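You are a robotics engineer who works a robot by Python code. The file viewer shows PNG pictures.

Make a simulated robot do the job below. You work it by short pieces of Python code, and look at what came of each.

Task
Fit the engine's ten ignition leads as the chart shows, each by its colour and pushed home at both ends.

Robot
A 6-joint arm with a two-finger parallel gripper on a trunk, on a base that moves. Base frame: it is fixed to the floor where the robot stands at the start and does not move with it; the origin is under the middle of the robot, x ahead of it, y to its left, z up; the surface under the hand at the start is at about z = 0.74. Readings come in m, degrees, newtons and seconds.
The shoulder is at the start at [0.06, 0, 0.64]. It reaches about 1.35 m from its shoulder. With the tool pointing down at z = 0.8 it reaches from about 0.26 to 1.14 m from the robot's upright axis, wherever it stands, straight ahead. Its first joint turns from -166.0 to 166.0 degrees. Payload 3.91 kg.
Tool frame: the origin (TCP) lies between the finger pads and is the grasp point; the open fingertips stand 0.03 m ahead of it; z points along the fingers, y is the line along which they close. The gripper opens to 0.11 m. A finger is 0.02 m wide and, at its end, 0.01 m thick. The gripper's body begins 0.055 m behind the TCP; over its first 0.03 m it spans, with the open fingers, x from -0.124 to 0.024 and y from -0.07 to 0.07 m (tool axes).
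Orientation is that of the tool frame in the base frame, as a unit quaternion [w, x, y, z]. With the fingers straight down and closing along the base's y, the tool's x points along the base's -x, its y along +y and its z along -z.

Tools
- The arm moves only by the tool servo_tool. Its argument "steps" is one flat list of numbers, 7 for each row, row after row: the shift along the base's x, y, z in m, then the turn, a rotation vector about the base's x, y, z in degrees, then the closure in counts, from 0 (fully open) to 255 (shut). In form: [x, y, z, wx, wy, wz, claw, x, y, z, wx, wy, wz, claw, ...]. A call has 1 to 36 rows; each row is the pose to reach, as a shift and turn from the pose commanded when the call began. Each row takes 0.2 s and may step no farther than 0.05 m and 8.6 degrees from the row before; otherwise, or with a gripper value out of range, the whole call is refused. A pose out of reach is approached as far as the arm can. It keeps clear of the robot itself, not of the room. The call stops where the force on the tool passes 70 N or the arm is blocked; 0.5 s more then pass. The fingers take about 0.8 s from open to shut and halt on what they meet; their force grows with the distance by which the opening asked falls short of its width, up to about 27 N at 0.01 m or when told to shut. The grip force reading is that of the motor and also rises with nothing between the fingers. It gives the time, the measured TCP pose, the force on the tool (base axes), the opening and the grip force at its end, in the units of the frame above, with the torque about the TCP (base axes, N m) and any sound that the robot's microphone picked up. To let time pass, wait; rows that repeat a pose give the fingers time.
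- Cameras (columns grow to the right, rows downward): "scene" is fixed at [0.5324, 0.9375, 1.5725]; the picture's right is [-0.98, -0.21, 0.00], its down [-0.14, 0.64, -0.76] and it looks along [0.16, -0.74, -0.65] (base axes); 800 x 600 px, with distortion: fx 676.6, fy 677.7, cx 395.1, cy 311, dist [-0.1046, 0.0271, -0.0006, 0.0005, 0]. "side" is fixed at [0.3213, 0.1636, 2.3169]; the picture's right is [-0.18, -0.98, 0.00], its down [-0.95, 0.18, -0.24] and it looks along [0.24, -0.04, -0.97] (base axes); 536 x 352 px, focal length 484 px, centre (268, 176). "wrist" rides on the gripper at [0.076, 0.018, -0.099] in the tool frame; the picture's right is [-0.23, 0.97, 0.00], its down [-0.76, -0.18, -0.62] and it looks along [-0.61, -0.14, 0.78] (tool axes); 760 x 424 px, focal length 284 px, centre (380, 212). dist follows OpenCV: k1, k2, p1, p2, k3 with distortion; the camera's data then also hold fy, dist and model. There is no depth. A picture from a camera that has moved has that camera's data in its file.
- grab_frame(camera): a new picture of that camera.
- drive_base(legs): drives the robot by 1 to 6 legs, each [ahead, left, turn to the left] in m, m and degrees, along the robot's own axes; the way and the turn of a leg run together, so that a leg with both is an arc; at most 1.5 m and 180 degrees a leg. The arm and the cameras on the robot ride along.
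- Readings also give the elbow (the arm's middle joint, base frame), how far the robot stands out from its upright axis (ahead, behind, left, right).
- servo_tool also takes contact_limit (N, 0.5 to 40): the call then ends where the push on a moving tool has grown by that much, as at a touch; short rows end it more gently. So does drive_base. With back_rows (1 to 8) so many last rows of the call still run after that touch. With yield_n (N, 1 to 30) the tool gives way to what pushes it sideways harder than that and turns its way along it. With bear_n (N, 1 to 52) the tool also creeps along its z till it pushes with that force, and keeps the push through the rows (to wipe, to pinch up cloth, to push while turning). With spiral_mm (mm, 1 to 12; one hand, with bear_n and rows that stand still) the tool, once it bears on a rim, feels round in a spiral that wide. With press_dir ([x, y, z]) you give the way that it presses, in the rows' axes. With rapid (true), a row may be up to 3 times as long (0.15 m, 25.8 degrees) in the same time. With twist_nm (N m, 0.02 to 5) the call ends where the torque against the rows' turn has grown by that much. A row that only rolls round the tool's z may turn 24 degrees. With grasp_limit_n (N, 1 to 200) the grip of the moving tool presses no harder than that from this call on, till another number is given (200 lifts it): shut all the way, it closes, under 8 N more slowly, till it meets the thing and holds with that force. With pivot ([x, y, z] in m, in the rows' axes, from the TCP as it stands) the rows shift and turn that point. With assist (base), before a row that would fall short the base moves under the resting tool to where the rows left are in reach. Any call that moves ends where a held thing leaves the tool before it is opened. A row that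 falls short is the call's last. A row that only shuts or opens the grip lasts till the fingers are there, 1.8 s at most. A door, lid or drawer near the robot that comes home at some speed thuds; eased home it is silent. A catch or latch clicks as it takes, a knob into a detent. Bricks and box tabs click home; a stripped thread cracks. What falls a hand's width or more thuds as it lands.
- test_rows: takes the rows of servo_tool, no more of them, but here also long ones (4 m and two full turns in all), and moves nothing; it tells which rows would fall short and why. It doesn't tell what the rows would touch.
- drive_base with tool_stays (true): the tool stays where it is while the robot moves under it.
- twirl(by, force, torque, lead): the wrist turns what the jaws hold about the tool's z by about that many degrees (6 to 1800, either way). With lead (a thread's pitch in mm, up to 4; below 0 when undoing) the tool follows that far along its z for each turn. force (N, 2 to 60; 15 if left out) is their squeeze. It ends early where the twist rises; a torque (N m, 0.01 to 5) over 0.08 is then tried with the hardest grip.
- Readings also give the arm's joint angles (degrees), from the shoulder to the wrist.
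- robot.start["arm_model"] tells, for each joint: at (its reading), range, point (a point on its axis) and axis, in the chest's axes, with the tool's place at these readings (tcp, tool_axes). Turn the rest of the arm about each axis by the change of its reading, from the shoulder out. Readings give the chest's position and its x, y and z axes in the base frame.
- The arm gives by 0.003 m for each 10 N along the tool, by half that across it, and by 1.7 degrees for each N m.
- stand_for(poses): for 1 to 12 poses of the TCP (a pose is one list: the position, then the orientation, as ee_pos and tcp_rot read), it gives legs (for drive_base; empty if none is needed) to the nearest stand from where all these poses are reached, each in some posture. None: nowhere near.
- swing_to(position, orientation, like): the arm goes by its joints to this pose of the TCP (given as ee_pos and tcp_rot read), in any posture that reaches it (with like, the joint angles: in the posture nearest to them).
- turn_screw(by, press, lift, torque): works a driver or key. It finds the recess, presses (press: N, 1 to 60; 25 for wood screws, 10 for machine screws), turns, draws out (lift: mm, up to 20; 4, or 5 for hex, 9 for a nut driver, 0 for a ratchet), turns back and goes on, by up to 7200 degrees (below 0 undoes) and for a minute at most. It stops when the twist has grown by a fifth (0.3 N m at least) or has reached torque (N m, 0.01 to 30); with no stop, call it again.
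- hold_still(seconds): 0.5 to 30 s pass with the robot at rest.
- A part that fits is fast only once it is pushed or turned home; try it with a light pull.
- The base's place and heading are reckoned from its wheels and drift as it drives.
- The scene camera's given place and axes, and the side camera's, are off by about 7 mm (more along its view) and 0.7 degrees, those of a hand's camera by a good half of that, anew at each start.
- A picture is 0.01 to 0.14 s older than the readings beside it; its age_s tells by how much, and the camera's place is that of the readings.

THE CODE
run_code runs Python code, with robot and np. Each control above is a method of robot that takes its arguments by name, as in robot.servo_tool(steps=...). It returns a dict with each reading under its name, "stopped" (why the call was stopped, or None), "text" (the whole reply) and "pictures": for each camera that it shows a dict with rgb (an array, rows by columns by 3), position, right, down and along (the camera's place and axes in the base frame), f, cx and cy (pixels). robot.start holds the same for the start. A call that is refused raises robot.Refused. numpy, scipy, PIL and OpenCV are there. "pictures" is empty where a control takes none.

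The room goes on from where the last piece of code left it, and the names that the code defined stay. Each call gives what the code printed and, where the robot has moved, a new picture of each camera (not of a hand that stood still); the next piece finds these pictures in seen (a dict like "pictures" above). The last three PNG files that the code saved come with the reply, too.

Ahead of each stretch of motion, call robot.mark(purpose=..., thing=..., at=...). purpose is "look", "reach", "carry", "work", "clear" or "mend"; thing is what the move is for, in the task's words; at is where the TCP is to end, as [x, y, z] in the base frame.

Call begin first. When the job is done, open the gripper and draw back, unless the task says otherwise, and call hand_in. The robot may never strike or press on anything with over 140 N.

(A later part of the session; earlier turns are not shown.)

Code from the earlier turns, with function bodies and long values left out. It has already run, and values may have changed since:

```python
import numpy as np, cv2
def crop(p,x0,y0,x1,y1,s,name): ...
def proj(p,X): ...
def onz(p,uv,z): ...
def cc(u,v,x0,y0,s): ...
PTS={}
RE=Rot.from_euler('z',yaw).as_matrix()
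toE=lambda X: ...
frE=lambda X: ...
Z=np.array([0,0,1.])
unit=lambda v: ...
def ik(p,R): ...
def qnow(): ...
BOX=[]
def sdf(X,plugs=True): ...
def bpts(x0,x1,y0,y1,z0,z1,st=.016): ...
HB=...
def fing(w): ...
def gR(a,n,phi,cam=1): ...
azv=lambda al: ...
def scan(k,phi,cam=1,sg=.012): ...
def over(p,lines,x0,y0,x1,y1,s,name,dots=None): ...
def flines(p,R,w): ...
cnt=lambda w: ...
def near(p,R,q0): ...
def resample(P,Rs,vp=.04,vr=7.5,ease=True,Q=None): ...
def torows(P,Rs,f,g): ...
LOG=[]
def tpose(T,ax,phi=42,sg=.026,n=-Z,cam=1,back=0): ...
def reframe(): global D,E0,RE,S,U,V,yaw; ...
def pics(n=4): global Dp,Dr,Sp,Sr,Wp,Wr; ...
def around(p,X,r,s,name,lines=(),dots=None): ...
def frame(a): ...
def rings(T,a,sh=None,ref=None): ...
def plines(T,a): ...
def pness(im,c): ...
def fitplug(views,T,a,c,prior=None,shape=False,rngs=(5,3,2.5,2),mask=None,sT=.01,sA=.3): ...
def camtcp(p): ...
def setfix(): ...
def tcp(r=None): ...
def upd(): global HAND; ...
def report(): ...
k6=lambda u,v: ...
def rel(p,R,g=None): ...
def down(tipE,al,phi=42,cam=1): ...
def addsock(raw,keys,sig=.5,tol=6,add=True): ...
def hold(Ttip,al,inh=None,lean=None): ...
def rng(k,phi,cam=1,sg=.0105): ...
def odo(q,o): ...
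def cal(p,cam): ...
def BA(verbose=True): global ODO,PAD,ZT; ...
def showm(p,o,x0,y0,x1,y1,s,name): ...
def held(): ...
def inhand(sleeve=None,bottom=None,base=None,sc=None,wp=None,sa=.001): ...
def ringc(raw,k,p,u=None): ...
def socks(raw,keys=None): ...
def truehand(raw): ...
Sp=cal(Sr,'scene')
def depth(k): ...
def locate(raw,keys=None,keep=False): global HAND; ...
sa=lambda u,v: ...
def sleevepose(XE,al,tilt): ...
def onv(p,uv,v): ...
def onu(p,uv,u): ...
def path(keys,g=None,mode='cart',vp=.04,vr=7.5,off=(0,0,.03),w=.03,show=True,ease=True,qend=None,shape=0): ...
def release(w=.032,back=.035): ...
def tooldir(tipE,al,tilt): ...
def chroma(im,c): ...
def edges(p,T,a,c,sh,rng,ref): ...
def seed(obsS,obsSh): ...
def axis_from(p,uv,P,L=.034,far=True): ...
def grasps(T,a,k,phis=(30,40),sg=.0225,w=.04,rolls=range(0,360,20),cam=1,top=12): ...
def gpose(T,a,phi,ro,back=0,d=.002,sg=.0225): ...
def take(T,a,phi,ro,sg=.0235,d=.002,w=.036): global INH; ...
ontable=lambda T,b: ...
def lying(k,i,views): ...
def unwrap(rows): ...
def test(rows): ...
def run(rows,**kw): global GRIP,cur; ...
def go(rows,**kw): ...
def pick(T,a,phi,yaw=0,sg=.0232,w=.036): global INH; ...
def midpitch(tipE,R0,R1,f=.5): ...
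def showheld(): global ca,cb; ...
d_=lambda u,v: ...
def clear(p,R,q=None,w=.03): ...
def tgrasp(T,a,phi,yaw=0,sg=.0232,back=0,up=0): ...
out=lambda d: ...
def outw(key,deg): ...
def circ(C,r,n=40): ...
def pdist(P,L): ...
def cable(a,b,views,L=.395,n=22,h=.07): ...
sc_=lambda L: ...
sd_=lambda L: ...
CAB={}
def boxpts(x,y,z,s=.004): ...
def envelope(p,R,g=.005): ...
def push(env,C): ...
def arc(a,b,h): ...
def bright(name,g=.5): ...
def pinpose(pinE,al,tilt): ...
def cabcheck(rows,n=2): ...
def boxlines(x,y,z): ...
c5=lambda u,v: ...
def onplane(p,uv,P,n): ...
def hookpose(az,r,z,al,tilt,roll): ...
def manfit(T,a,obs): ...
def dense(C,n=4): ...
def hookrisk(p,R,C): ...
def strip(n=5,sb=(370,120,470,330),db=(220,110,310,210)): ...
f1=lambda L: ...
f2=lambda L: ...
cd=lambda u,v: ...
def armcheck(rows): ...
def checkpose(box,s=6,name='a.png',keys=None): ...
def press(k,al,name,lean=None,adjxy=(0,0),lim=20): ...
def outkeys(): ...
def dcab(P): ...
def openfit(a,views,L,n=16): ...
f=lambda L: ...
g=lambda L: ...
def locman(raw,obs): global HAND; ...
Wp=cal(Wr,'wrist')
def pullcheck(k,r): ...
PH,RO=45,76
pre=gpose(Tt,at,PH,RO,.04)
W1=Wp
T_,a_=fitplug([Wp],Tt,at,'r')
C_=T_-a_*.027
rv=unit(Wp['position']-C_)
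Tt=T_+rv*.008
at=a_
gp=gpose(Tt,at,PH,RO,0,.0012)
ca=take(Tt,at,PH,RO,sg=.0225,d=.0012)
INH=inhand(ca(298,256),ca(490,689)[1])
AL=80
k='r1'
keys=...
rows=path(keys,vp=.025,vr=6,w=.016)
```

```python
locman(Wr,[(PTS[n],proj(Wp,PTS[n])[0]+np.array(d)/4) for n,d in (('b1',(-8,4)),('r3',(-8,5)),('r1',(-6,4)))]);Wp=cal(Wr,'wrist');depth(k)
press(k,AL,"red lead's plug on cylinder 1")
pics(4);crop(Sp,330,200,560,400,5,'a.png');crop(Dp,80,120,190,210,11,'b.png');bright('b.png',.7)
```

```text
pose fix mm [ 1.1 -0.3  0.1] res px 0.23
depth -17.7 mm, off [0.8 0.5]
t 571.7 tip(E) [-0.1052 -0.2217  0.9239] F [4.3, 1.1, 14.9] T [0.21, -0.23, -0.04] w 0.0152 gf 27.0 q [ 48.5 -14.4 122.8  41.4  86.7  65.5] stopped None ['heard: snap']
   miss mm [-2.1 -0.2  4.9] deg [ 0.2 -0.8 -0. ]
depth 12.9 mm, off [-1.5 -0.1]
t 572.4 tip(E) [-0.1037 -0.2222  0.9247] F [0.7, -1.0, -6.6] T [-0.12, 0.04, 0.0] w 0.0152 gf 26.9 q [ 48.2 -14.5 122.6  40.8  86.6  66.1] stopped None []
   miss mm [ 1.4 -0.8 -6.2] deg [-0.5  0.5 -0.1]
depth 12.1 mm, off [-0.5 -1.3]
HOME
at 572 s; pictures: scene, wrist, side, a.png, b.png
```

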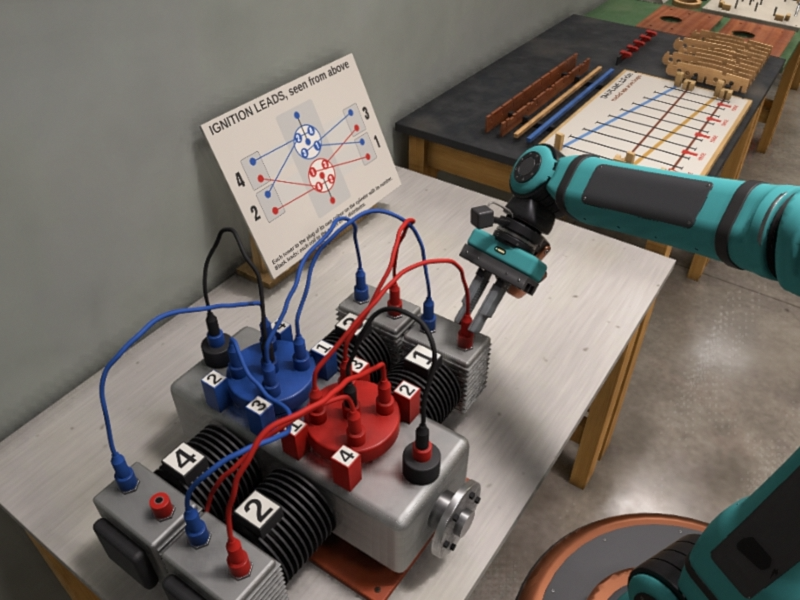

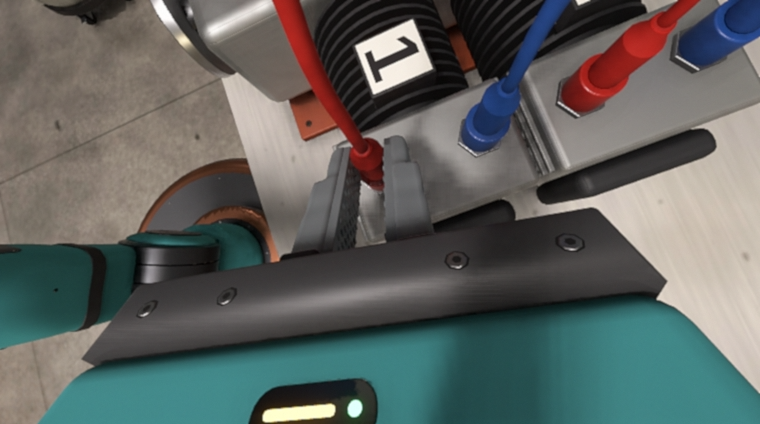

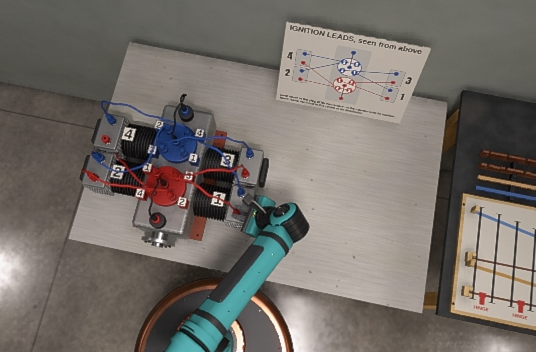

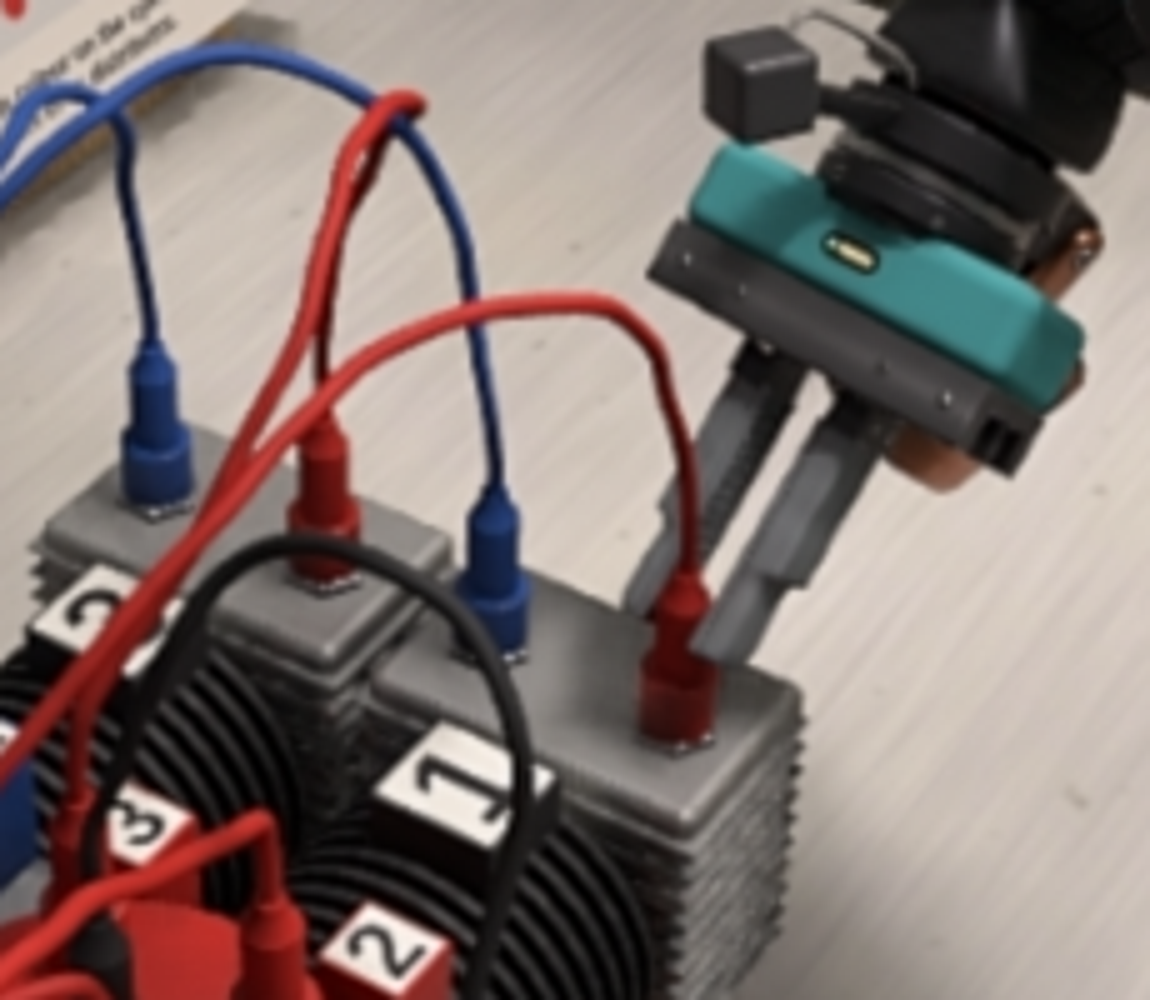

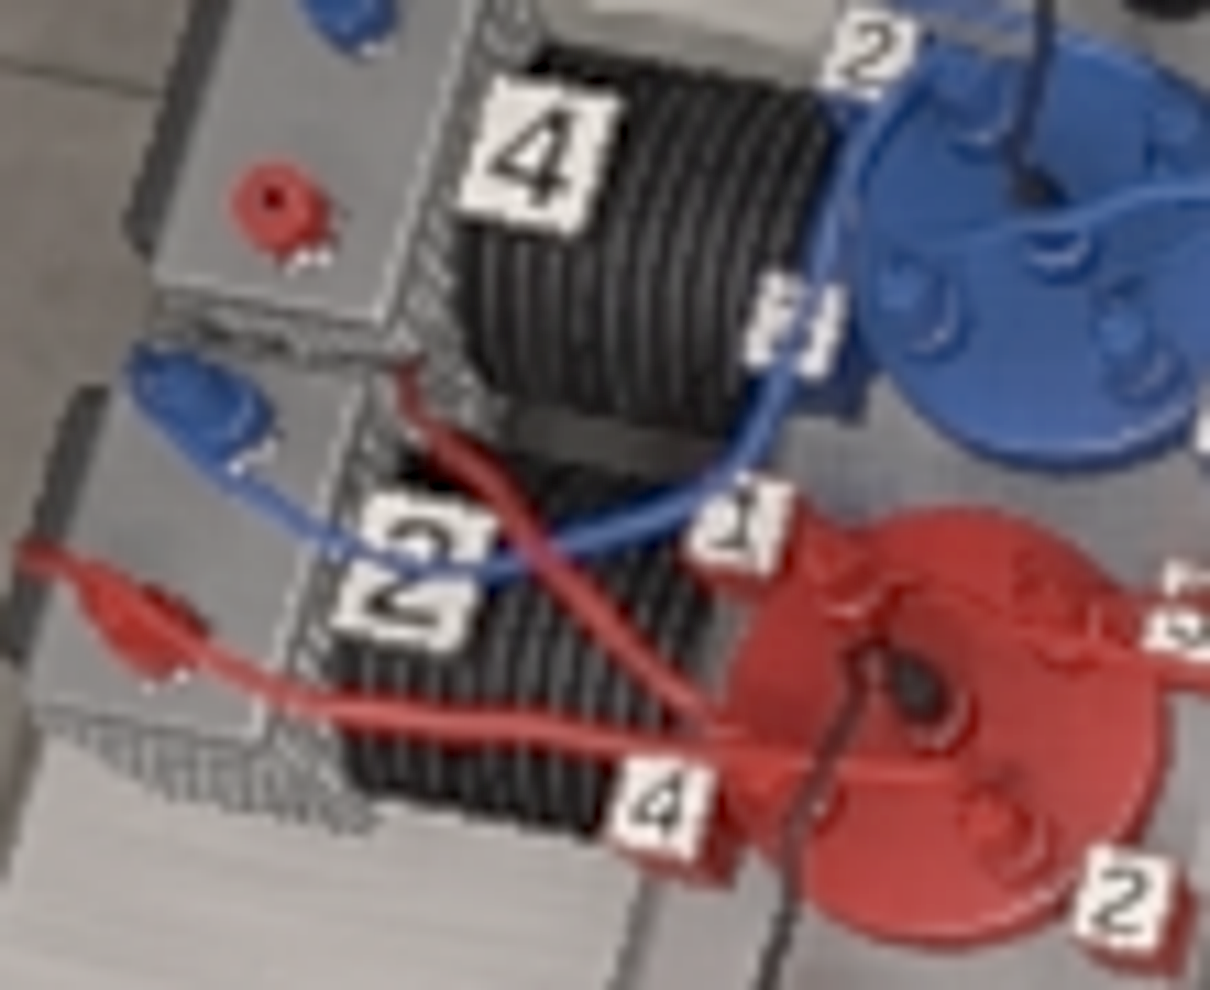

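```python
CAB['R1']=arc('R1','r1',.13)
p,R=tcp();kb=(p-R[:,2]*.035+Z*.012,R)
tail=[tooldir([-.115,-.30,1.05],100,15),tooldir([-.11,-.20,1.16],150,-2),tooldir([-.05,.08,1.17],220,0),tooldir([.02,.33,1.13],263,5),tooldir([.028,.40,.98],270,10)]
rows=path([kb]+tail,g=cnt(.03),mode='joint',vp=.045,vr=8);cabcheck(rows,2);armcheck(rows);test(rows)
print(toE(tail[-1][0]+tail[-1][1]@[.076,.018,-.099]))
```

```text
rows 33 joint margin 6 min|J6| 89 end [-27.  25.  65.  -7.  98. -42.] hand 0.081 body/plugr1 @1 fingers 0.008 plugr1 @1
1 [-0.106 -0.234  0.921] 
3 [-0.112 -0.278  0.979] 
5 [-0.114 -0.304  1.01 ] 
7 [-0.111 -0.307  1.054] 
9 [-0.107 -0.283  1.097] 
11 [-0.102 -0.247  1.129] 
13 [-0.096 -0.206  1.145] 
15 [-0.087 -0.155  1.149] 
17 [-0.075 -0.092  1.152] 
19 [-0.061 -0.022  1.153] 
21 [-0.045  0.053  1.154] 
23 [-0.029  0.132  1.152] 
25 [-0.008  0.216  1.144] 
27 [0.013 0.298 1.129] 
29 [0.025 0.369 1.088] 
31 [0.029 0.402 1.008] 
33 [0.028 0.413 0.961] 
33 [0.028 0.413 0.961] 
forearm to cable (np.float64(0.064), 'R2', 33)
every row is in reach
[0.01   0.3476 1.1202]
at 572 s; pictures: scene, wrist, side
```

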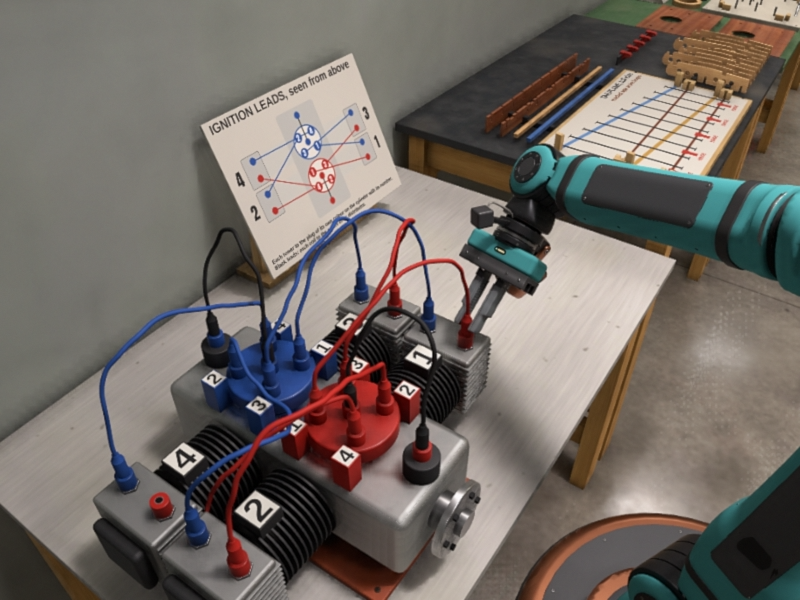

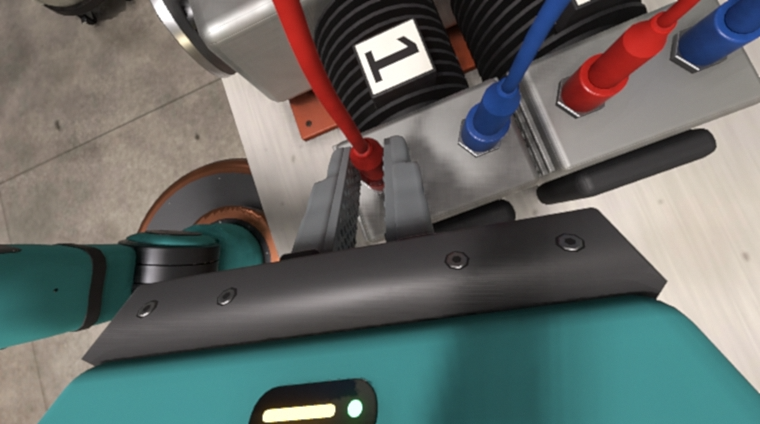

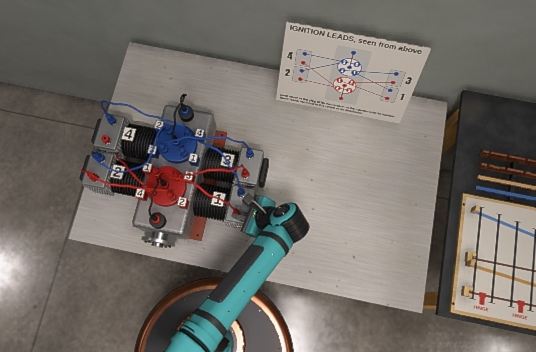

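```python
tail=[tooldir([-.115,-.30,1.05],100,15),tooldir([-.11,-.20,1.16],150,-2),tooldir([-.05,.08,1.17],220,0),tooldir([.015,.28,1.12],262,18),tooldir([.028,.315,.98],270,36)]
rows=path([kb]+tail,g=cnt(.03),mode='joint',vp=.045,vr=8);cabcheck(rows[-14:],2);assert armcheck(rows)>.02
print(toE(tail[-1][0]+tail[-1][1]@[.076,.018,-.099]))
kb=release(w=.03)
rows=path([kb]+tail,g=cnt(.03),mode='joint',vp=.045,vr=8)
robot.mark(purpose='mend',thing='the slipped plug of the red lead of tower 4',at=[float(x) for x in tail[-1][0]])
go(rows);pics(5)
crop(Wp,230,0,530,220,5,'a.png');bright('a.png',.6);crop(Sp,60,190,520,590,3,'b.png')
```

```text
Traceback (most recent call last):
  File "code220", line 2, in <module>
    rows=path([kb]+tail,g=cnt(.03),mode='joint',vp=.045,vr=8);cabcheck(rows[-14:],2);assert armcheck(rows)>.02
  File "code40", line 12, in path
    QK.append(min(c,key=lambda q:np.abs(q-ref).sum()))
              ~~~^^^^^^^^^^^^^^^^^^^^^^^^^^^^^^^^^^^^
ValueError: min() iterable argument is empty
at 572 s; pictures: none, as the robot has not moved
```

```python
for P_,al,t in (([.015,.28,1.12],262,6),([.015,.29,1.10],268,10),([.028,.315,.98],270,36),([.028,.315,.95],275,33),([.028,.32,.93],280,33),([.028,.33,.92],270,30)):
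    kk=tooldir(P_,al,t);q=[q for q in ik(*kk) if q[4]>0][0];c=kk[0]+kk[1]@[.076,.018,-.099];print(P_,al,t,np.round(q),clear(*kk,q,.03),'cam',np.round(toE(c),3))
```

```text
[0.015, 0.28, 1.12] 262 6 [-20.  16.  62.  -4. 106. -40.] (np.float64(0.1355), 'arm/flange', np.float64(0.1746), 'plugb2') cam [-0.011  0.221  1.256]
[0.015, 0.29, 1.1] 268 10 [-22.  17.  63.  -7. 107. -46.] (np.float64(0.1307), 'arm/flange', np.float64(0.1583), 'plugb2') cam [-0.005  0.238  1.24 ]
[0.028, 0.315, 0.98] 270 36 [-27.  26.  68. -25. 114. -45.] (np.float64(0.0977), 'arm/flange', np.float64(0.0875), 'plugb2') cam [0.01  0.329 1.129]
[0.028, 0.315, 0.95] 275 33 [-27.  24.  73. -24. 107. -48.] (np.float64(0.1057), 'arm/flange', np.float64(0.0788), 'plugb2') cam [0.01 0.32 1.1 ]
[0.028, 0.32, 0.93] 280 33 [-28.  24.  75. -25. 103. -51.] (np.float64(0.1085), 'arm/flange', np.float64(0.0651), 'head2') cam [0.009 0.323 1.08 ]
[0.028, 0.33, 0.92] 270 30 [-27.  25.  73. -20. 105. -42.] (np.float64(0.099), 'arm/flange', np.float64(0.0691), 'head4') cam [0.01  0.329 1.07 ]
at 572 s; pictures: none, as the robot has not moved
```

```python
tail=[tooldir([-.115,-.30,1.05],100,15),tooldir([-.11,-.20,1.16],150,-2),tooldir([-.05,.08,1.17],220,0),tooldir([.015,.29,1.11],262,7),tooldir([.028,.325,.945],272,32)]
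p,R=tcp();kb=(p-R[:,2]*.035+Z*.012,R)
rows=path([kb]+tail,g=cnt(.03),mode='joint',vp=.045,vr=8);cabcheck(rows[-14:],2);assert armcheck(rows)>.02
kb=release(w=.03)
rows=path([kb]+tail,g=cnt(.03),mode='joint',vp=.045,vr=8)
robot.mark(purpose='mend',thing='the slipped plug of the red lead of tower 4',at=[float(x) for x in tail[-1][0]])
go(rows);pics(5)
crop(Wp,230,0,530,220,5,'a.png');bright('a.png',.6);crop(Sp,60,190,520,590,3,'b.png')
```

```text
rows 32 joint margin 7 min|J6| 89 end [-27.  25.  71. -22. 107. -45.] hand 0.082 body/plugr1 @1 fingers 0.008 plugr1 @1
1 [-0.058 -0.007  1.153] 
3 [-0.043  0.068  1.154] 
5 [-0.025  0.146  1.149] 
7 [-0.004  0.229  1.131] 
9 [0.016 0.302 1.094] 
11 [0.025 0.326 1.014] 
13 [0.028 0.33  0.938] 
14 [0.028 0.33  0.923] 
forearm to cable (np.float64(0.048), 'R2', 32)
t 573.1 tip(E) [-0.1048 -0.2202  0.9221] F [-1.0, -0.3, 0.9] T [-0.03, -0.01, 0.03] w 0.0302 gf 0.1 q [ 48.3 -14.4 122.6  41.   86.9  66.2] stopped None []
   miss mm [-0.3  2.1 -0.7] deg [ 0.4  0.1 -0.1]
rows 32 joint margin 7 min|J6| 89 end [-27.  25.  71. -22. 107. -45.] hand 0.079 body/plugr1 @1 fingers 0.006 plugr1 @1
every row is in reach
t 580.6 tip(E) [0.0295 0.3245 0.9465] F [0.2, 0.3, 0.1] T [0.02, 0.01, 0.0] w 0.0302 gf 0.0 q [-27.   24.3  71.6 -22.  107.2 -45.1] stopped None []
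   miss mm [ 1.2 -1.1  1.5] deg [0.2 0.2 0.3]
at 581 s; pictures: scene, wrist, side, a.png, b.png
```

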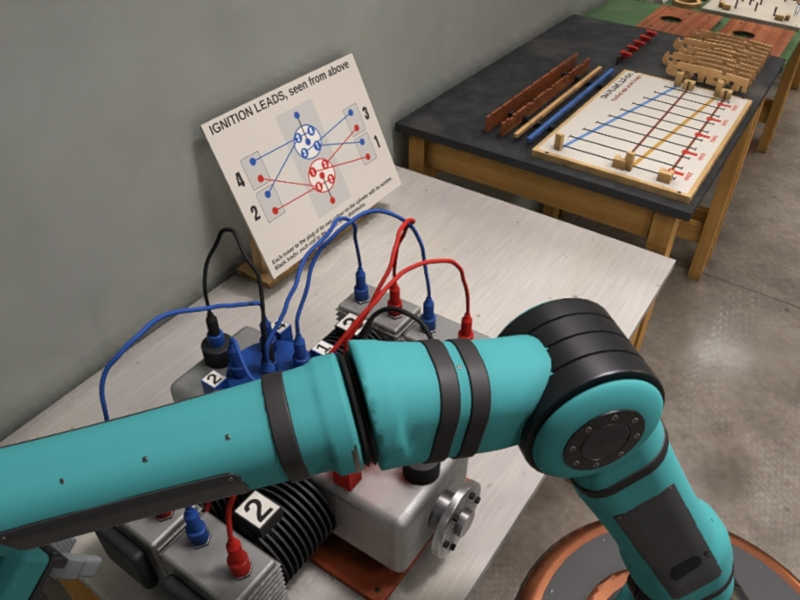

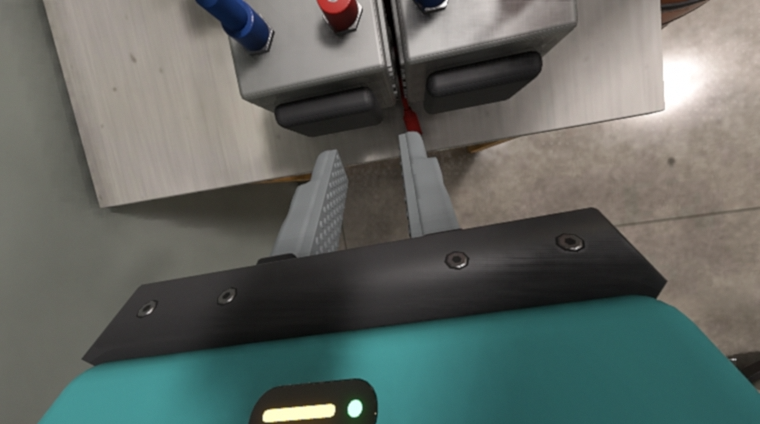

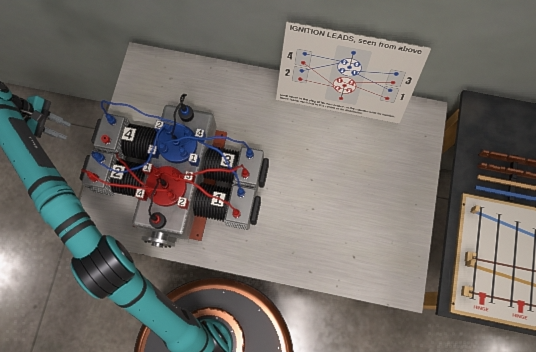

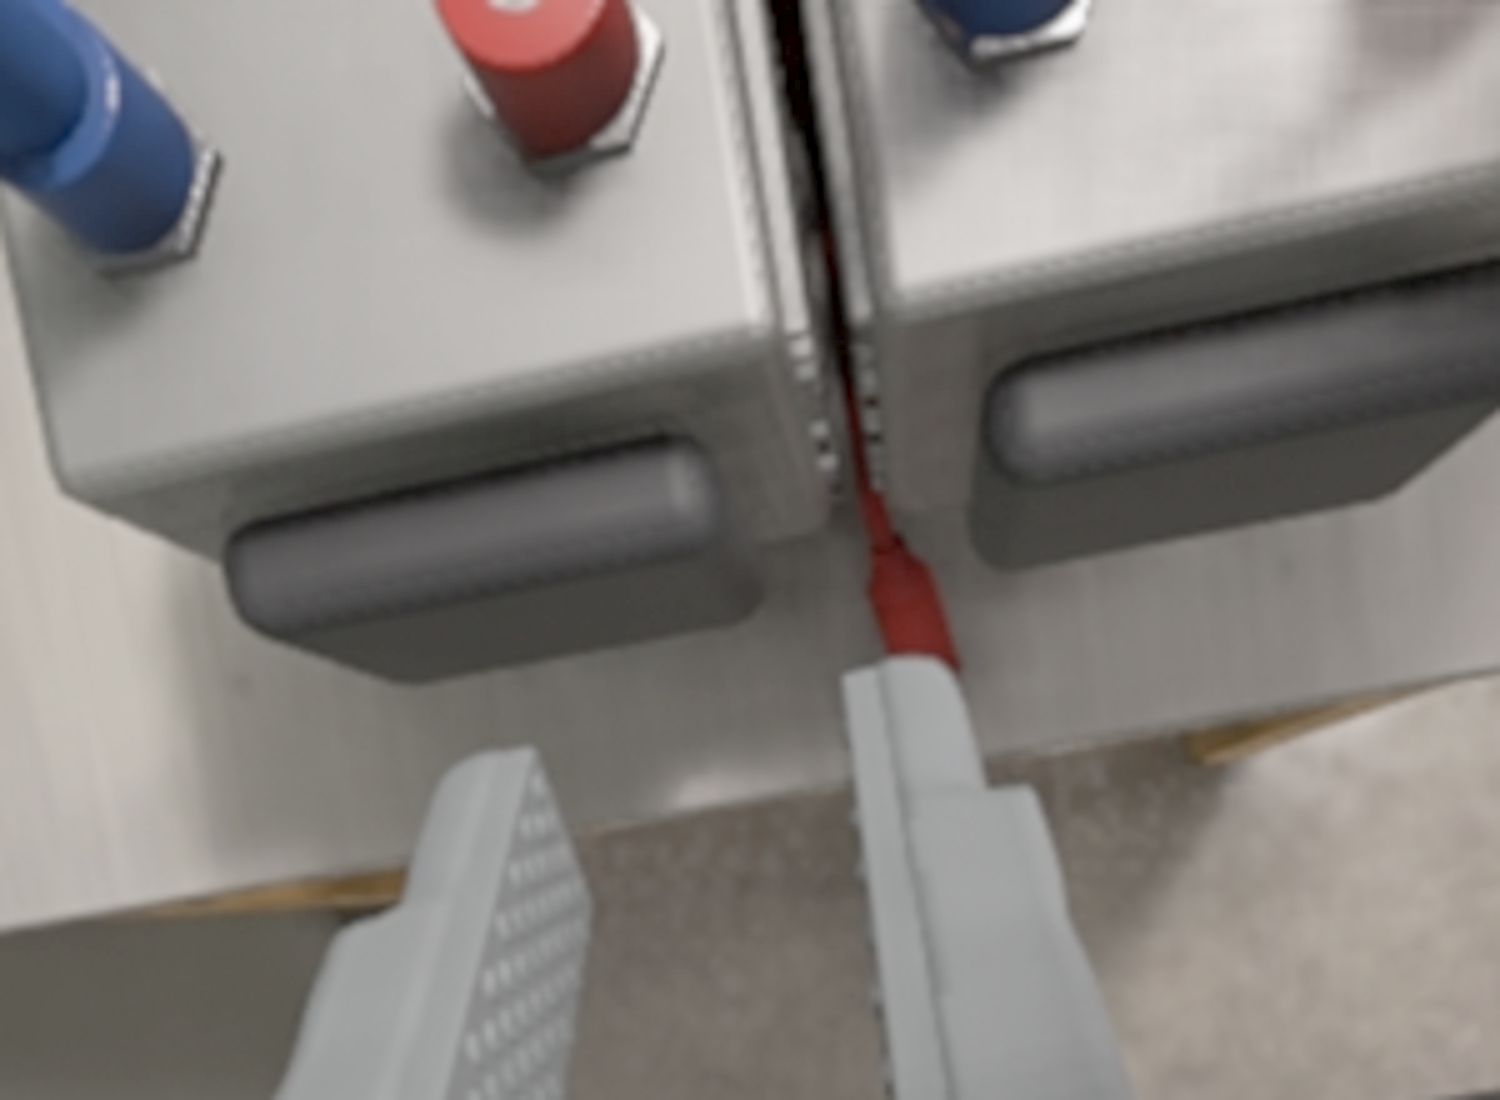

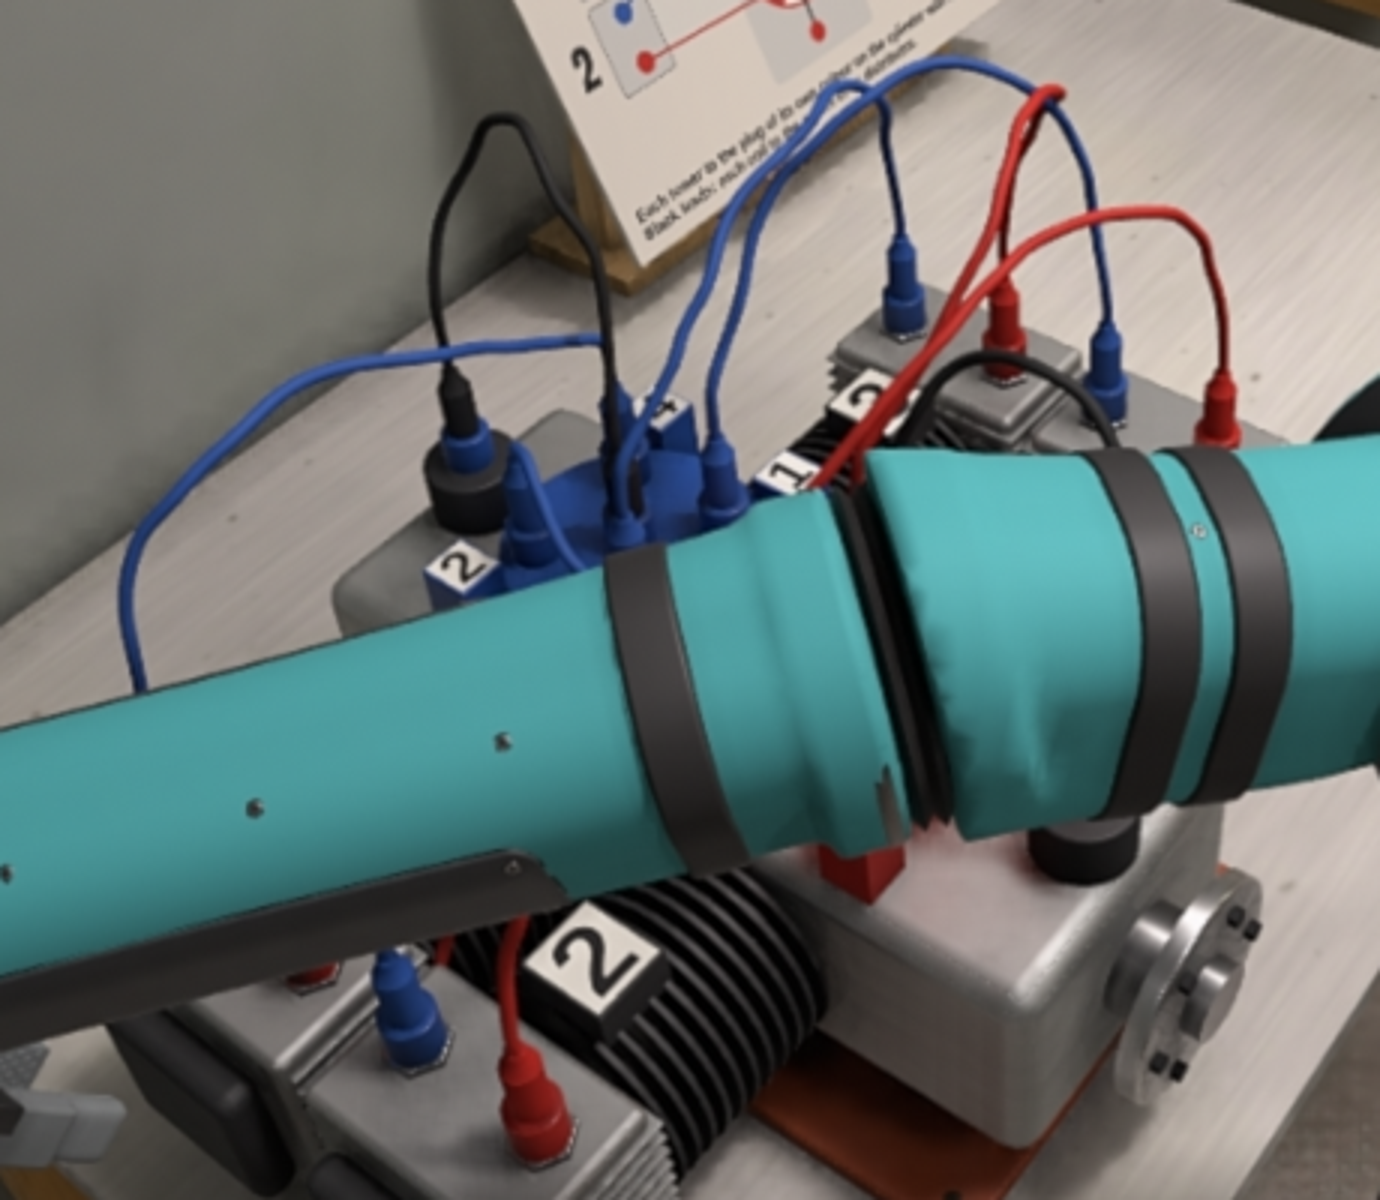

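```python
o=locate(Wr);Wp=cal(Wr,'wrist')
uv=cc(885,545,230,0,5)
for z in (.76,.77,.78,.79,.80): print(z,toE(onz(Wp,uv,z)),toE(onz(Wp,cc(922,660,230,0,5),z-.02)))
def boxlines(c,h):
    P=np.array([[i,j,k] for i in(-1,1) for j in(-1,1) for k in(-1,1)])*h+c;return [np.array([frE(P[a]),frE(P[b])]) for a in range(8) for b in range(a) if bin(a^b).count('1')==1]
L=sum([boxlines(c,h) for n,c,h in BOX if n in('head2','head4','cover2','cover4')],[])+[np.array([frE([-.1,.31,.74]),frE([.15,.31,.74])])]
over(Wp,L,300,30,500,180,7,'a.png');bright('a.png',.6)
crop(Wp,385,85,440,140,18,'b.png');bright('b.png',.55)
```

```text
{}
0.76 [0.0064 0.2615 0.76  ] [0.0015 0.2851 0.74  ]
0.77 [0.0065 0.2637 0.77  ] [0.0017 0.2865 0.75  ]
0.78 [0.0066 0.2659 0.78  ] [0.002 0.288 0.76 ]
0.79 [0.0067 0.2681 0.79  ] [0.0022 0.2894 0.77  ]
0.8 [0.0068 0.2704 0.8   ] [0.0024 0.2908 0.78  ]
at 581 s; pictures: a.png, b.png
```

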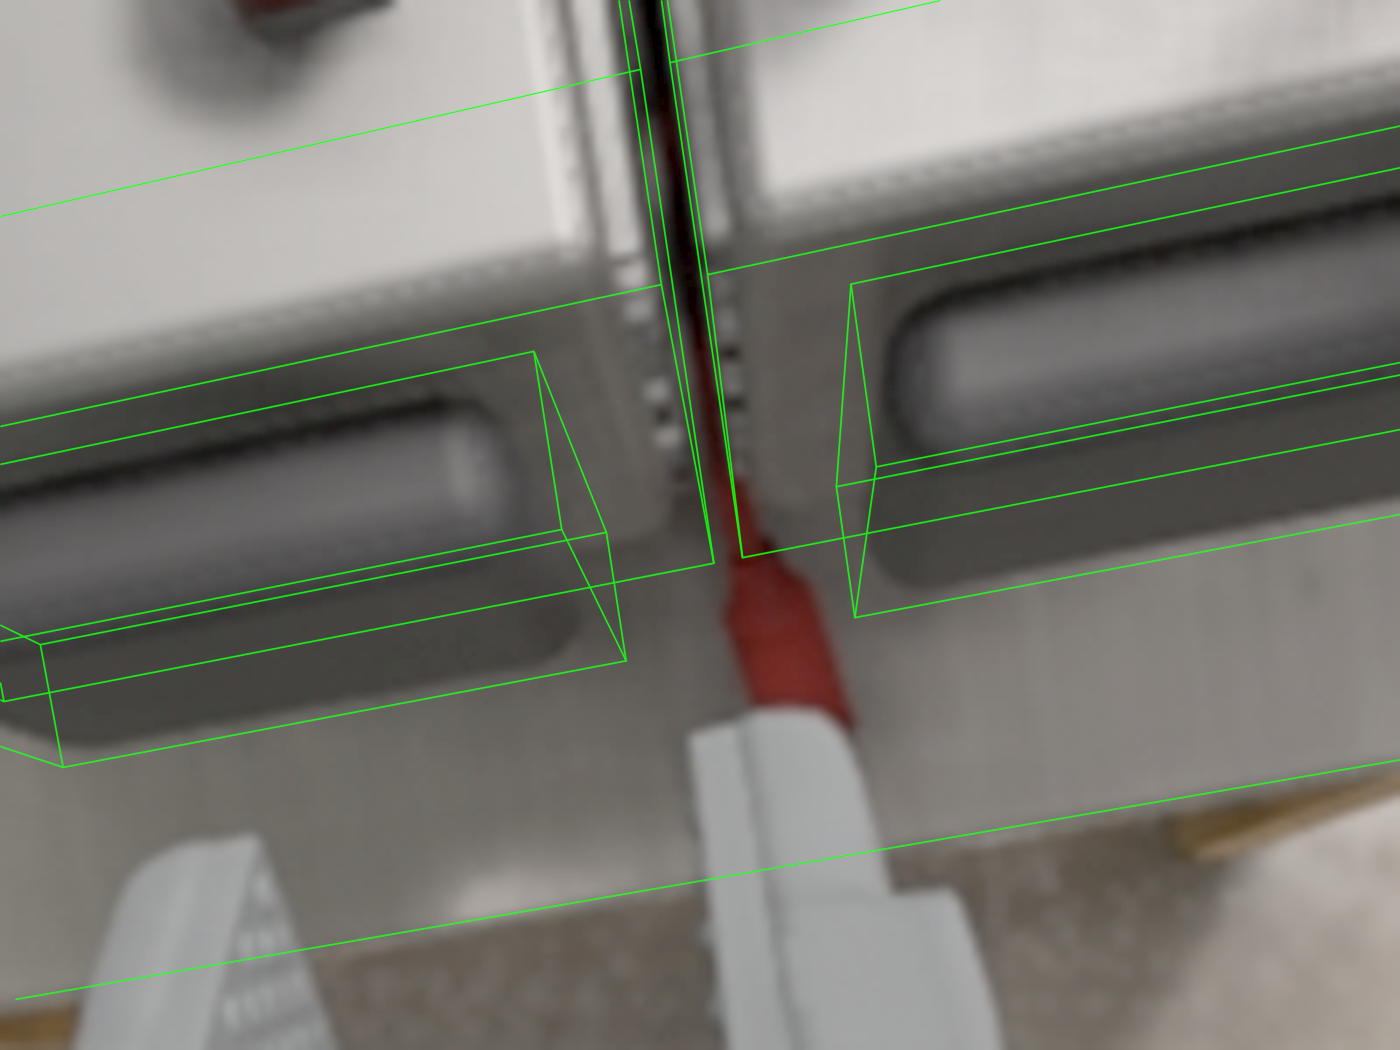

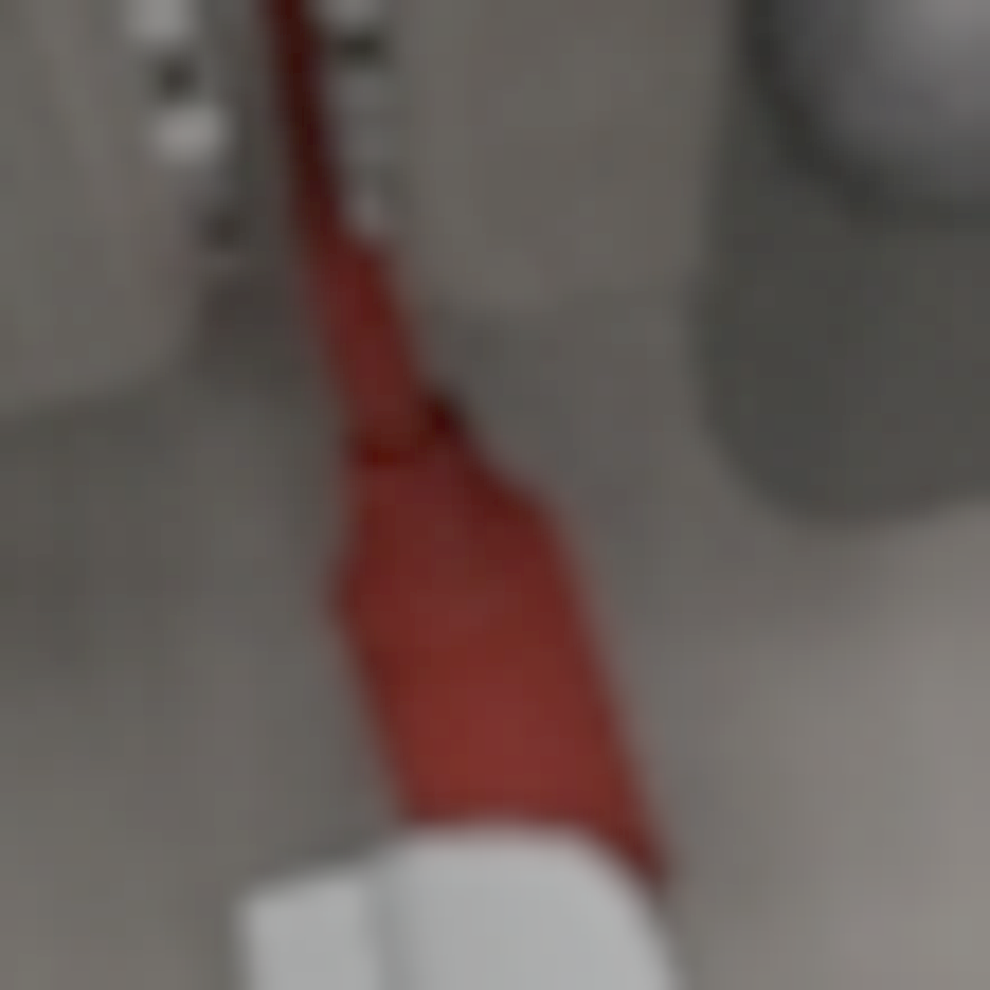

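```python
S0=onz(Wp,uv,.765);a1=unit(frE([-.0005,.303,.745])-S0)
T_,a_=fitplug([Wp],S0+a1*.046,a1,'r',mask=lambda p,q:q[1]<129.5,sT=.01,sA=.3);print('sleeve',toE(T_-a_*.046))
around(Wp,T_-a_*.025,25,18,'a.png',lines=plines(T_,a_));bright('a.png',.6)
print(HB if len(str(HB))<3000 else type(HB))
for t in (25,30,33,36,40,45):
    kk=tooldir([.003,.277,.749],280,t);q=[q for q in ik(*kk) if q[4]>0][0];print(t,np.round(q),clear(*kk,q,.026))
for t in (80,90,95,100):
    for al in (275,285,295):
        kk=tooldir([.04,.218,.929],al,t);q=[q for q in ik(*kk) if q[4]>0][0];print('insert',t,al,np.round(q),clear(*kk,q,.016))
```

```text
fit n [22] rms px 0.11 tip [-0.0021  0.3012  0.7378] axis [-0.1843  0.8872 -0.423 ] 
sleeve [0.0064 0.2604 0.7573]
a.png crop 387 100 18
<class 'dict'>
25 [-26.  21.  97. -20.  79. -45.] (np.float64(-0.0005), 'cam/head2', np.float64(0.001), 'cover2')
30 [-27.  22.  96. -23.  82. -44.] (np.float64(0.0015), 'cam/head2', np.float64(0.0038), 'table')
33 [-27.  23.  96. -25.  85. -43.] (np.float64(0.0051), 'cam/head2', np.float64(0.0033), 'table')
36 [-28.  24.  95. -27.  87. -42.] (np.float64(0.0102), 'cam/head2', np.float64(0.0029), 'table')
40 [-29.  25.  94. -29.  90. -41.] (np.float64(0.0182), 'cam/head2', np.float64(0.0024), 'table')
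45 [-30.  27.  94. -32.  93. -40.] (np.float64(0.0277), 'cam/cover2', np.float64(0.0017), 'table')
insert 80 275 [-27.  28.  86. -58. 125. -53.] (np.float64(0.0328), 'copper/cover2', np.float64(0.0048), 'r4')
insert 80 285 [-29.  25.  90. -63. 117. -55.] (np.float64(0.0221), 'copper/cover2', np.float64(0.0048), 'r4')
insert 80 295 [-31.  22.  95. -67. 110. -57.] (np.float64(0.0089), 'copper/cover2', np.float64(0.0048), 'r4')
insert 90 275 [-28.  29.  87. -66. 129. -55.] (np.float64(0.0198), 'copper/cover2', np.float64(0.0047), 'r4')
insert 90 285 [-29.  27.  92. -70. 122. -56.] (np.float64(0.0095), 'copper/cover2', np.float64(0.0047), 'r4')
insert 90 295 [-31.  24.  97. -75. 114. -57.] (np.float64(-0.003), 'copper/cover2', np.float64(0.0047), 'r4')
insert 95 275 [-28.  30.  89. -70. 131. -56.] (np.float64(0.0086), 'copper/cover2', np.float64(0.0038), 'r4')
insert 95 285 [-29.  27.  93. -74. 124. -57.] (np.float64(-0.0014), 'copper/cover2', np.float64(0.0038), 'r4')
insert 95 295 [-31.  24.  98. -79. 116. -56.] (np.float64(-0.0092), 'copper/cover2', np.float64(0.0038), 'r4')
insert 100 275 [-27.  31.  90. -74. 133. -57.] (np.float64(-0.0029), 'copper/cover2', np.float64(0.0031), 'r4')
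insert 100 285 [-29.  28.  94. -78. 126. -57.] (np.float64(-0.0086), 'copper/cover2', np.float64(0.0031), 'r4')
insert 100 295 [-31.  25.  99. -82. 119. -57.] (np.float64(-0.0078), 'copper/head2', np.float64(0.0031), 'r4')
at 581 s; pictures: a.png
```

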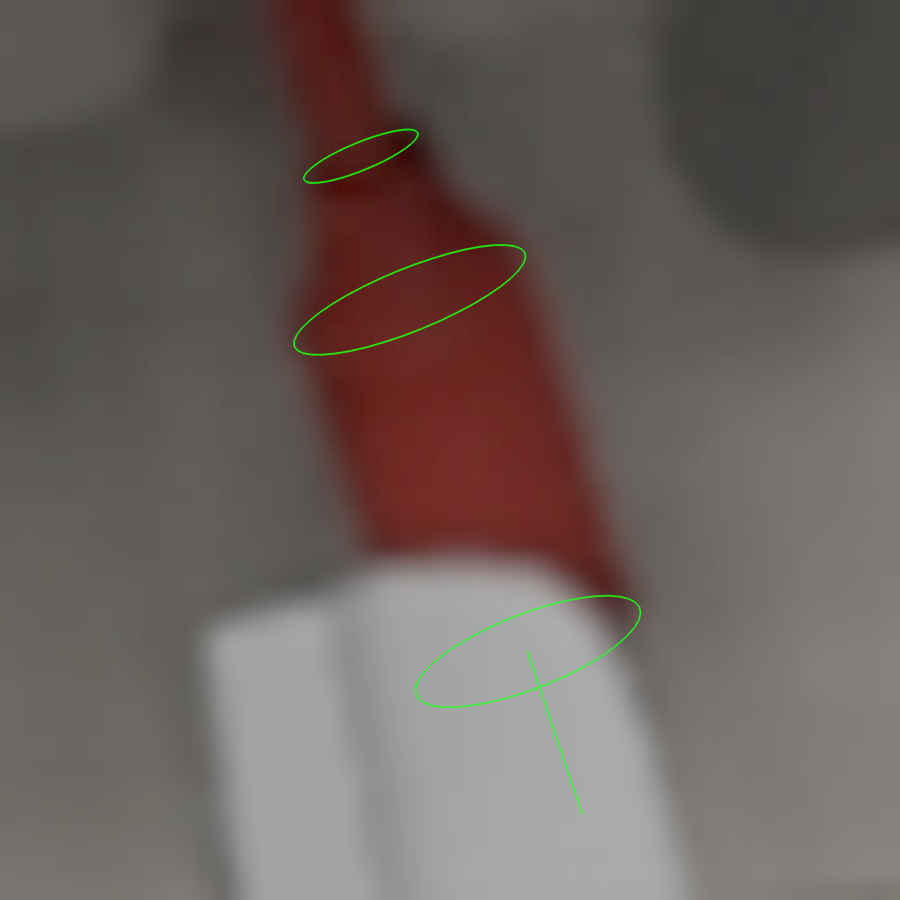

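```python
for i,r in enumerate(LOG):
    p,R=tcp(r);t=toE(p+R[:,2]*.03)
    if 44<i<85 and t[1]>.15: print(i,r['t'],np.round(t,3),'z',np.round(R[:,2]@RE,2),'x',np.round(R[:,0]@RE,2),r['gripper_width'],[l for l in r['text'].split('\n') if 'heard' in l])
for al,t in ((240,40),(250,35),(250,45),(260,40),(260,48),(270,48)):
    kk=tooldir([.10,.305,.862],al,t);q=[q for q in ik(*kk) if q[4]>0];print(al,t,np.round(q),clear(*kk,q[0],.03) if q else None)
G0=np.array([.003,.278,.750]);kk=tooldir(G0,281,38);pre=(kk[0]-kk[1][:,2]*.04+Z*.005,kk[1])
rows=path([pre],g=cnt(.03),mode='joint',w=.03);armcheck(rows);cabcheck(rows,2)
```

```text
47 204.9 [-0.051  0.217  1.122] z [ 0.    0.74 -0.67] x [0.   0.67 0.74] 0.0146 []
52 220.3 [-0.05   0.358  0.906] z [-0. -0. -1.] x [-0.91 -0.42  0.  ] 0.0453 []
53 223.0 [-0.047  0.34   0.82 ] z [ 0.07 -0.34 -0.94] x [ 0.02 -0.94  0.35] 0.0453 []
54 224.6 [-0.045  0.325  0.785] z [ 0.07 -0.34 -0.94] x [ 0.01 -0.94  0.35] 0.0153 []
55 228.6 [0.041 0.219 0.955] z [ 0.07 -0.64 -0.77] x [ 0.08 -0.76  0.64] 0.0153 []
56 230.9 [0.039 0.219 0.927] z [ 0.07 -0.64 -0.77] x [ 0.08 -0.76  0.64] 0.0153 ['heard: snap']
57 231.6 [0.039 0.219 0.927] z [ 0.07 -0.63 -0.77] x [ 0.09 -0.77  0.64] 0.0153 []
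58 232.3 [0.039 0.219 0.927] z [ 0.07 -0.63 -0.77] x [ 0.09 -0.77  0.64] 0.032 []
62 252.2 [-0.053  0.221  1.123] z [-0.    0.66 -0.75] x [0.   0.75 0.66] 0.0144 []
67 271.2 [-0.076  0.372  0.906] z [-0.  0. -1.] x [-0.91 -0.42  0.  ] 0.0444 []
68 273.6 [-0.08   0.317  0.874] z [ 0.1  -0.09 -0.99] x [-0.05 -0.99  0.09] 0.0404 []
69 275.4 [-0.078  0.313  0.829] z [ 0.08 -0.07 -0.99] x [-0.04 -1.    0.07] 0.0152 []
70 277.9 [-0.084  0.22   0.954] z [ 0.11 -0.64 -0.76] x [ 0.13 -0.75  0.65] 0.015 []
71 280.4 [-0.083  0.217  0.923] z [ 0.12 -0.64 -0.76] x [ 0.13 -0.75  0.65] 0.015 ['heard: snap']
72 281.1 [-0.083  0.217  0.923] z [ 0.12 -0.63 -0.77] x [ 0.14 -0.76  0.64] 0.015 []
73 282.0 [-0.086  0.217  0.924] z [ 0.12 -0.63 -0.77] x [ 0.14 -0.76  0.64] 0.0319 []
240 40 [[-20.  37.  63. -13. 118. -20.]] (np.float64(0.0264), 'arm/flange', np.float64(0.0074), 'cover4')
250 35 [[-21.  34.  67. -16. 111. -29.]] (np.float64(0.0439), 'arm/flange', np.float64(0.0104), 'cover4')
250 45 [[-22.  37.  64. -21. 119. -30.]] (np.float64(0.0287), 'arm/flange', np.float64(0.0116), 'cover4')
260 40 [[-23.  34.  68. -23. 111. -37.]] (np.float64(0.0472), 'arm/flange', np.float64(0.0151), 'cover4')
260 48 [[-23.  36.  66. -28. 117. -38.]] (np.float64(0.0374), 'arm/flange', np.float64(0.0162), 'cover4')
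270 48 [[-25.  34.  70. -33. 112. -45.]] (np.float64(0.0513), 'arm/flange', np.float64(0.0194), 'cover4')
rows 6 joint margin 9 min|J6| 92 end [-30.  24.  90. -28.  92. -43.] hand 0.045 body/cover2 @6 fingers 0.011 cover2 @6
forearm to cable (np.float64(0.036), 'R2', 4)
1 [0.026 0.326 0.907] 
3 [0.012 0.316 0.837] 
5 [0.    0.306 0.776] 
6 [-0.002  0.305  0.764]
at 581 s; pictures: none, as the robot has not moved
```

```python
robot.mark(purpose='mend',thing='the slipped plug of the red lead of tower 4',at=[float(x) for x in tooldir(G0,281,38)[0]])
W1=Wp;T1_,a1_=T_,a_
go(rows);pics(5)
around(Wp,T_-a_*.025,60,8,'a.png',lines=plines(T_,a_));bright('a.png',.6)
```

```text
every row is in reach
t 582.3 tip(E) [-0.0024  0.3018  0.7876] F [-0.3, -0.1, 0.5] T [0.03, 0.01, -0.05] w 0.0302 gf 0.1 q [-29.7  23.8  90.9 -27.5  92.1 -43. ] stopped None []
   miss mm [-0.6 -0.   1.1] deg [-0.   0.2 -0.3]
a.png crop 314 74 8
at 582 s; pictures: scene, wrist, side, a.png
```

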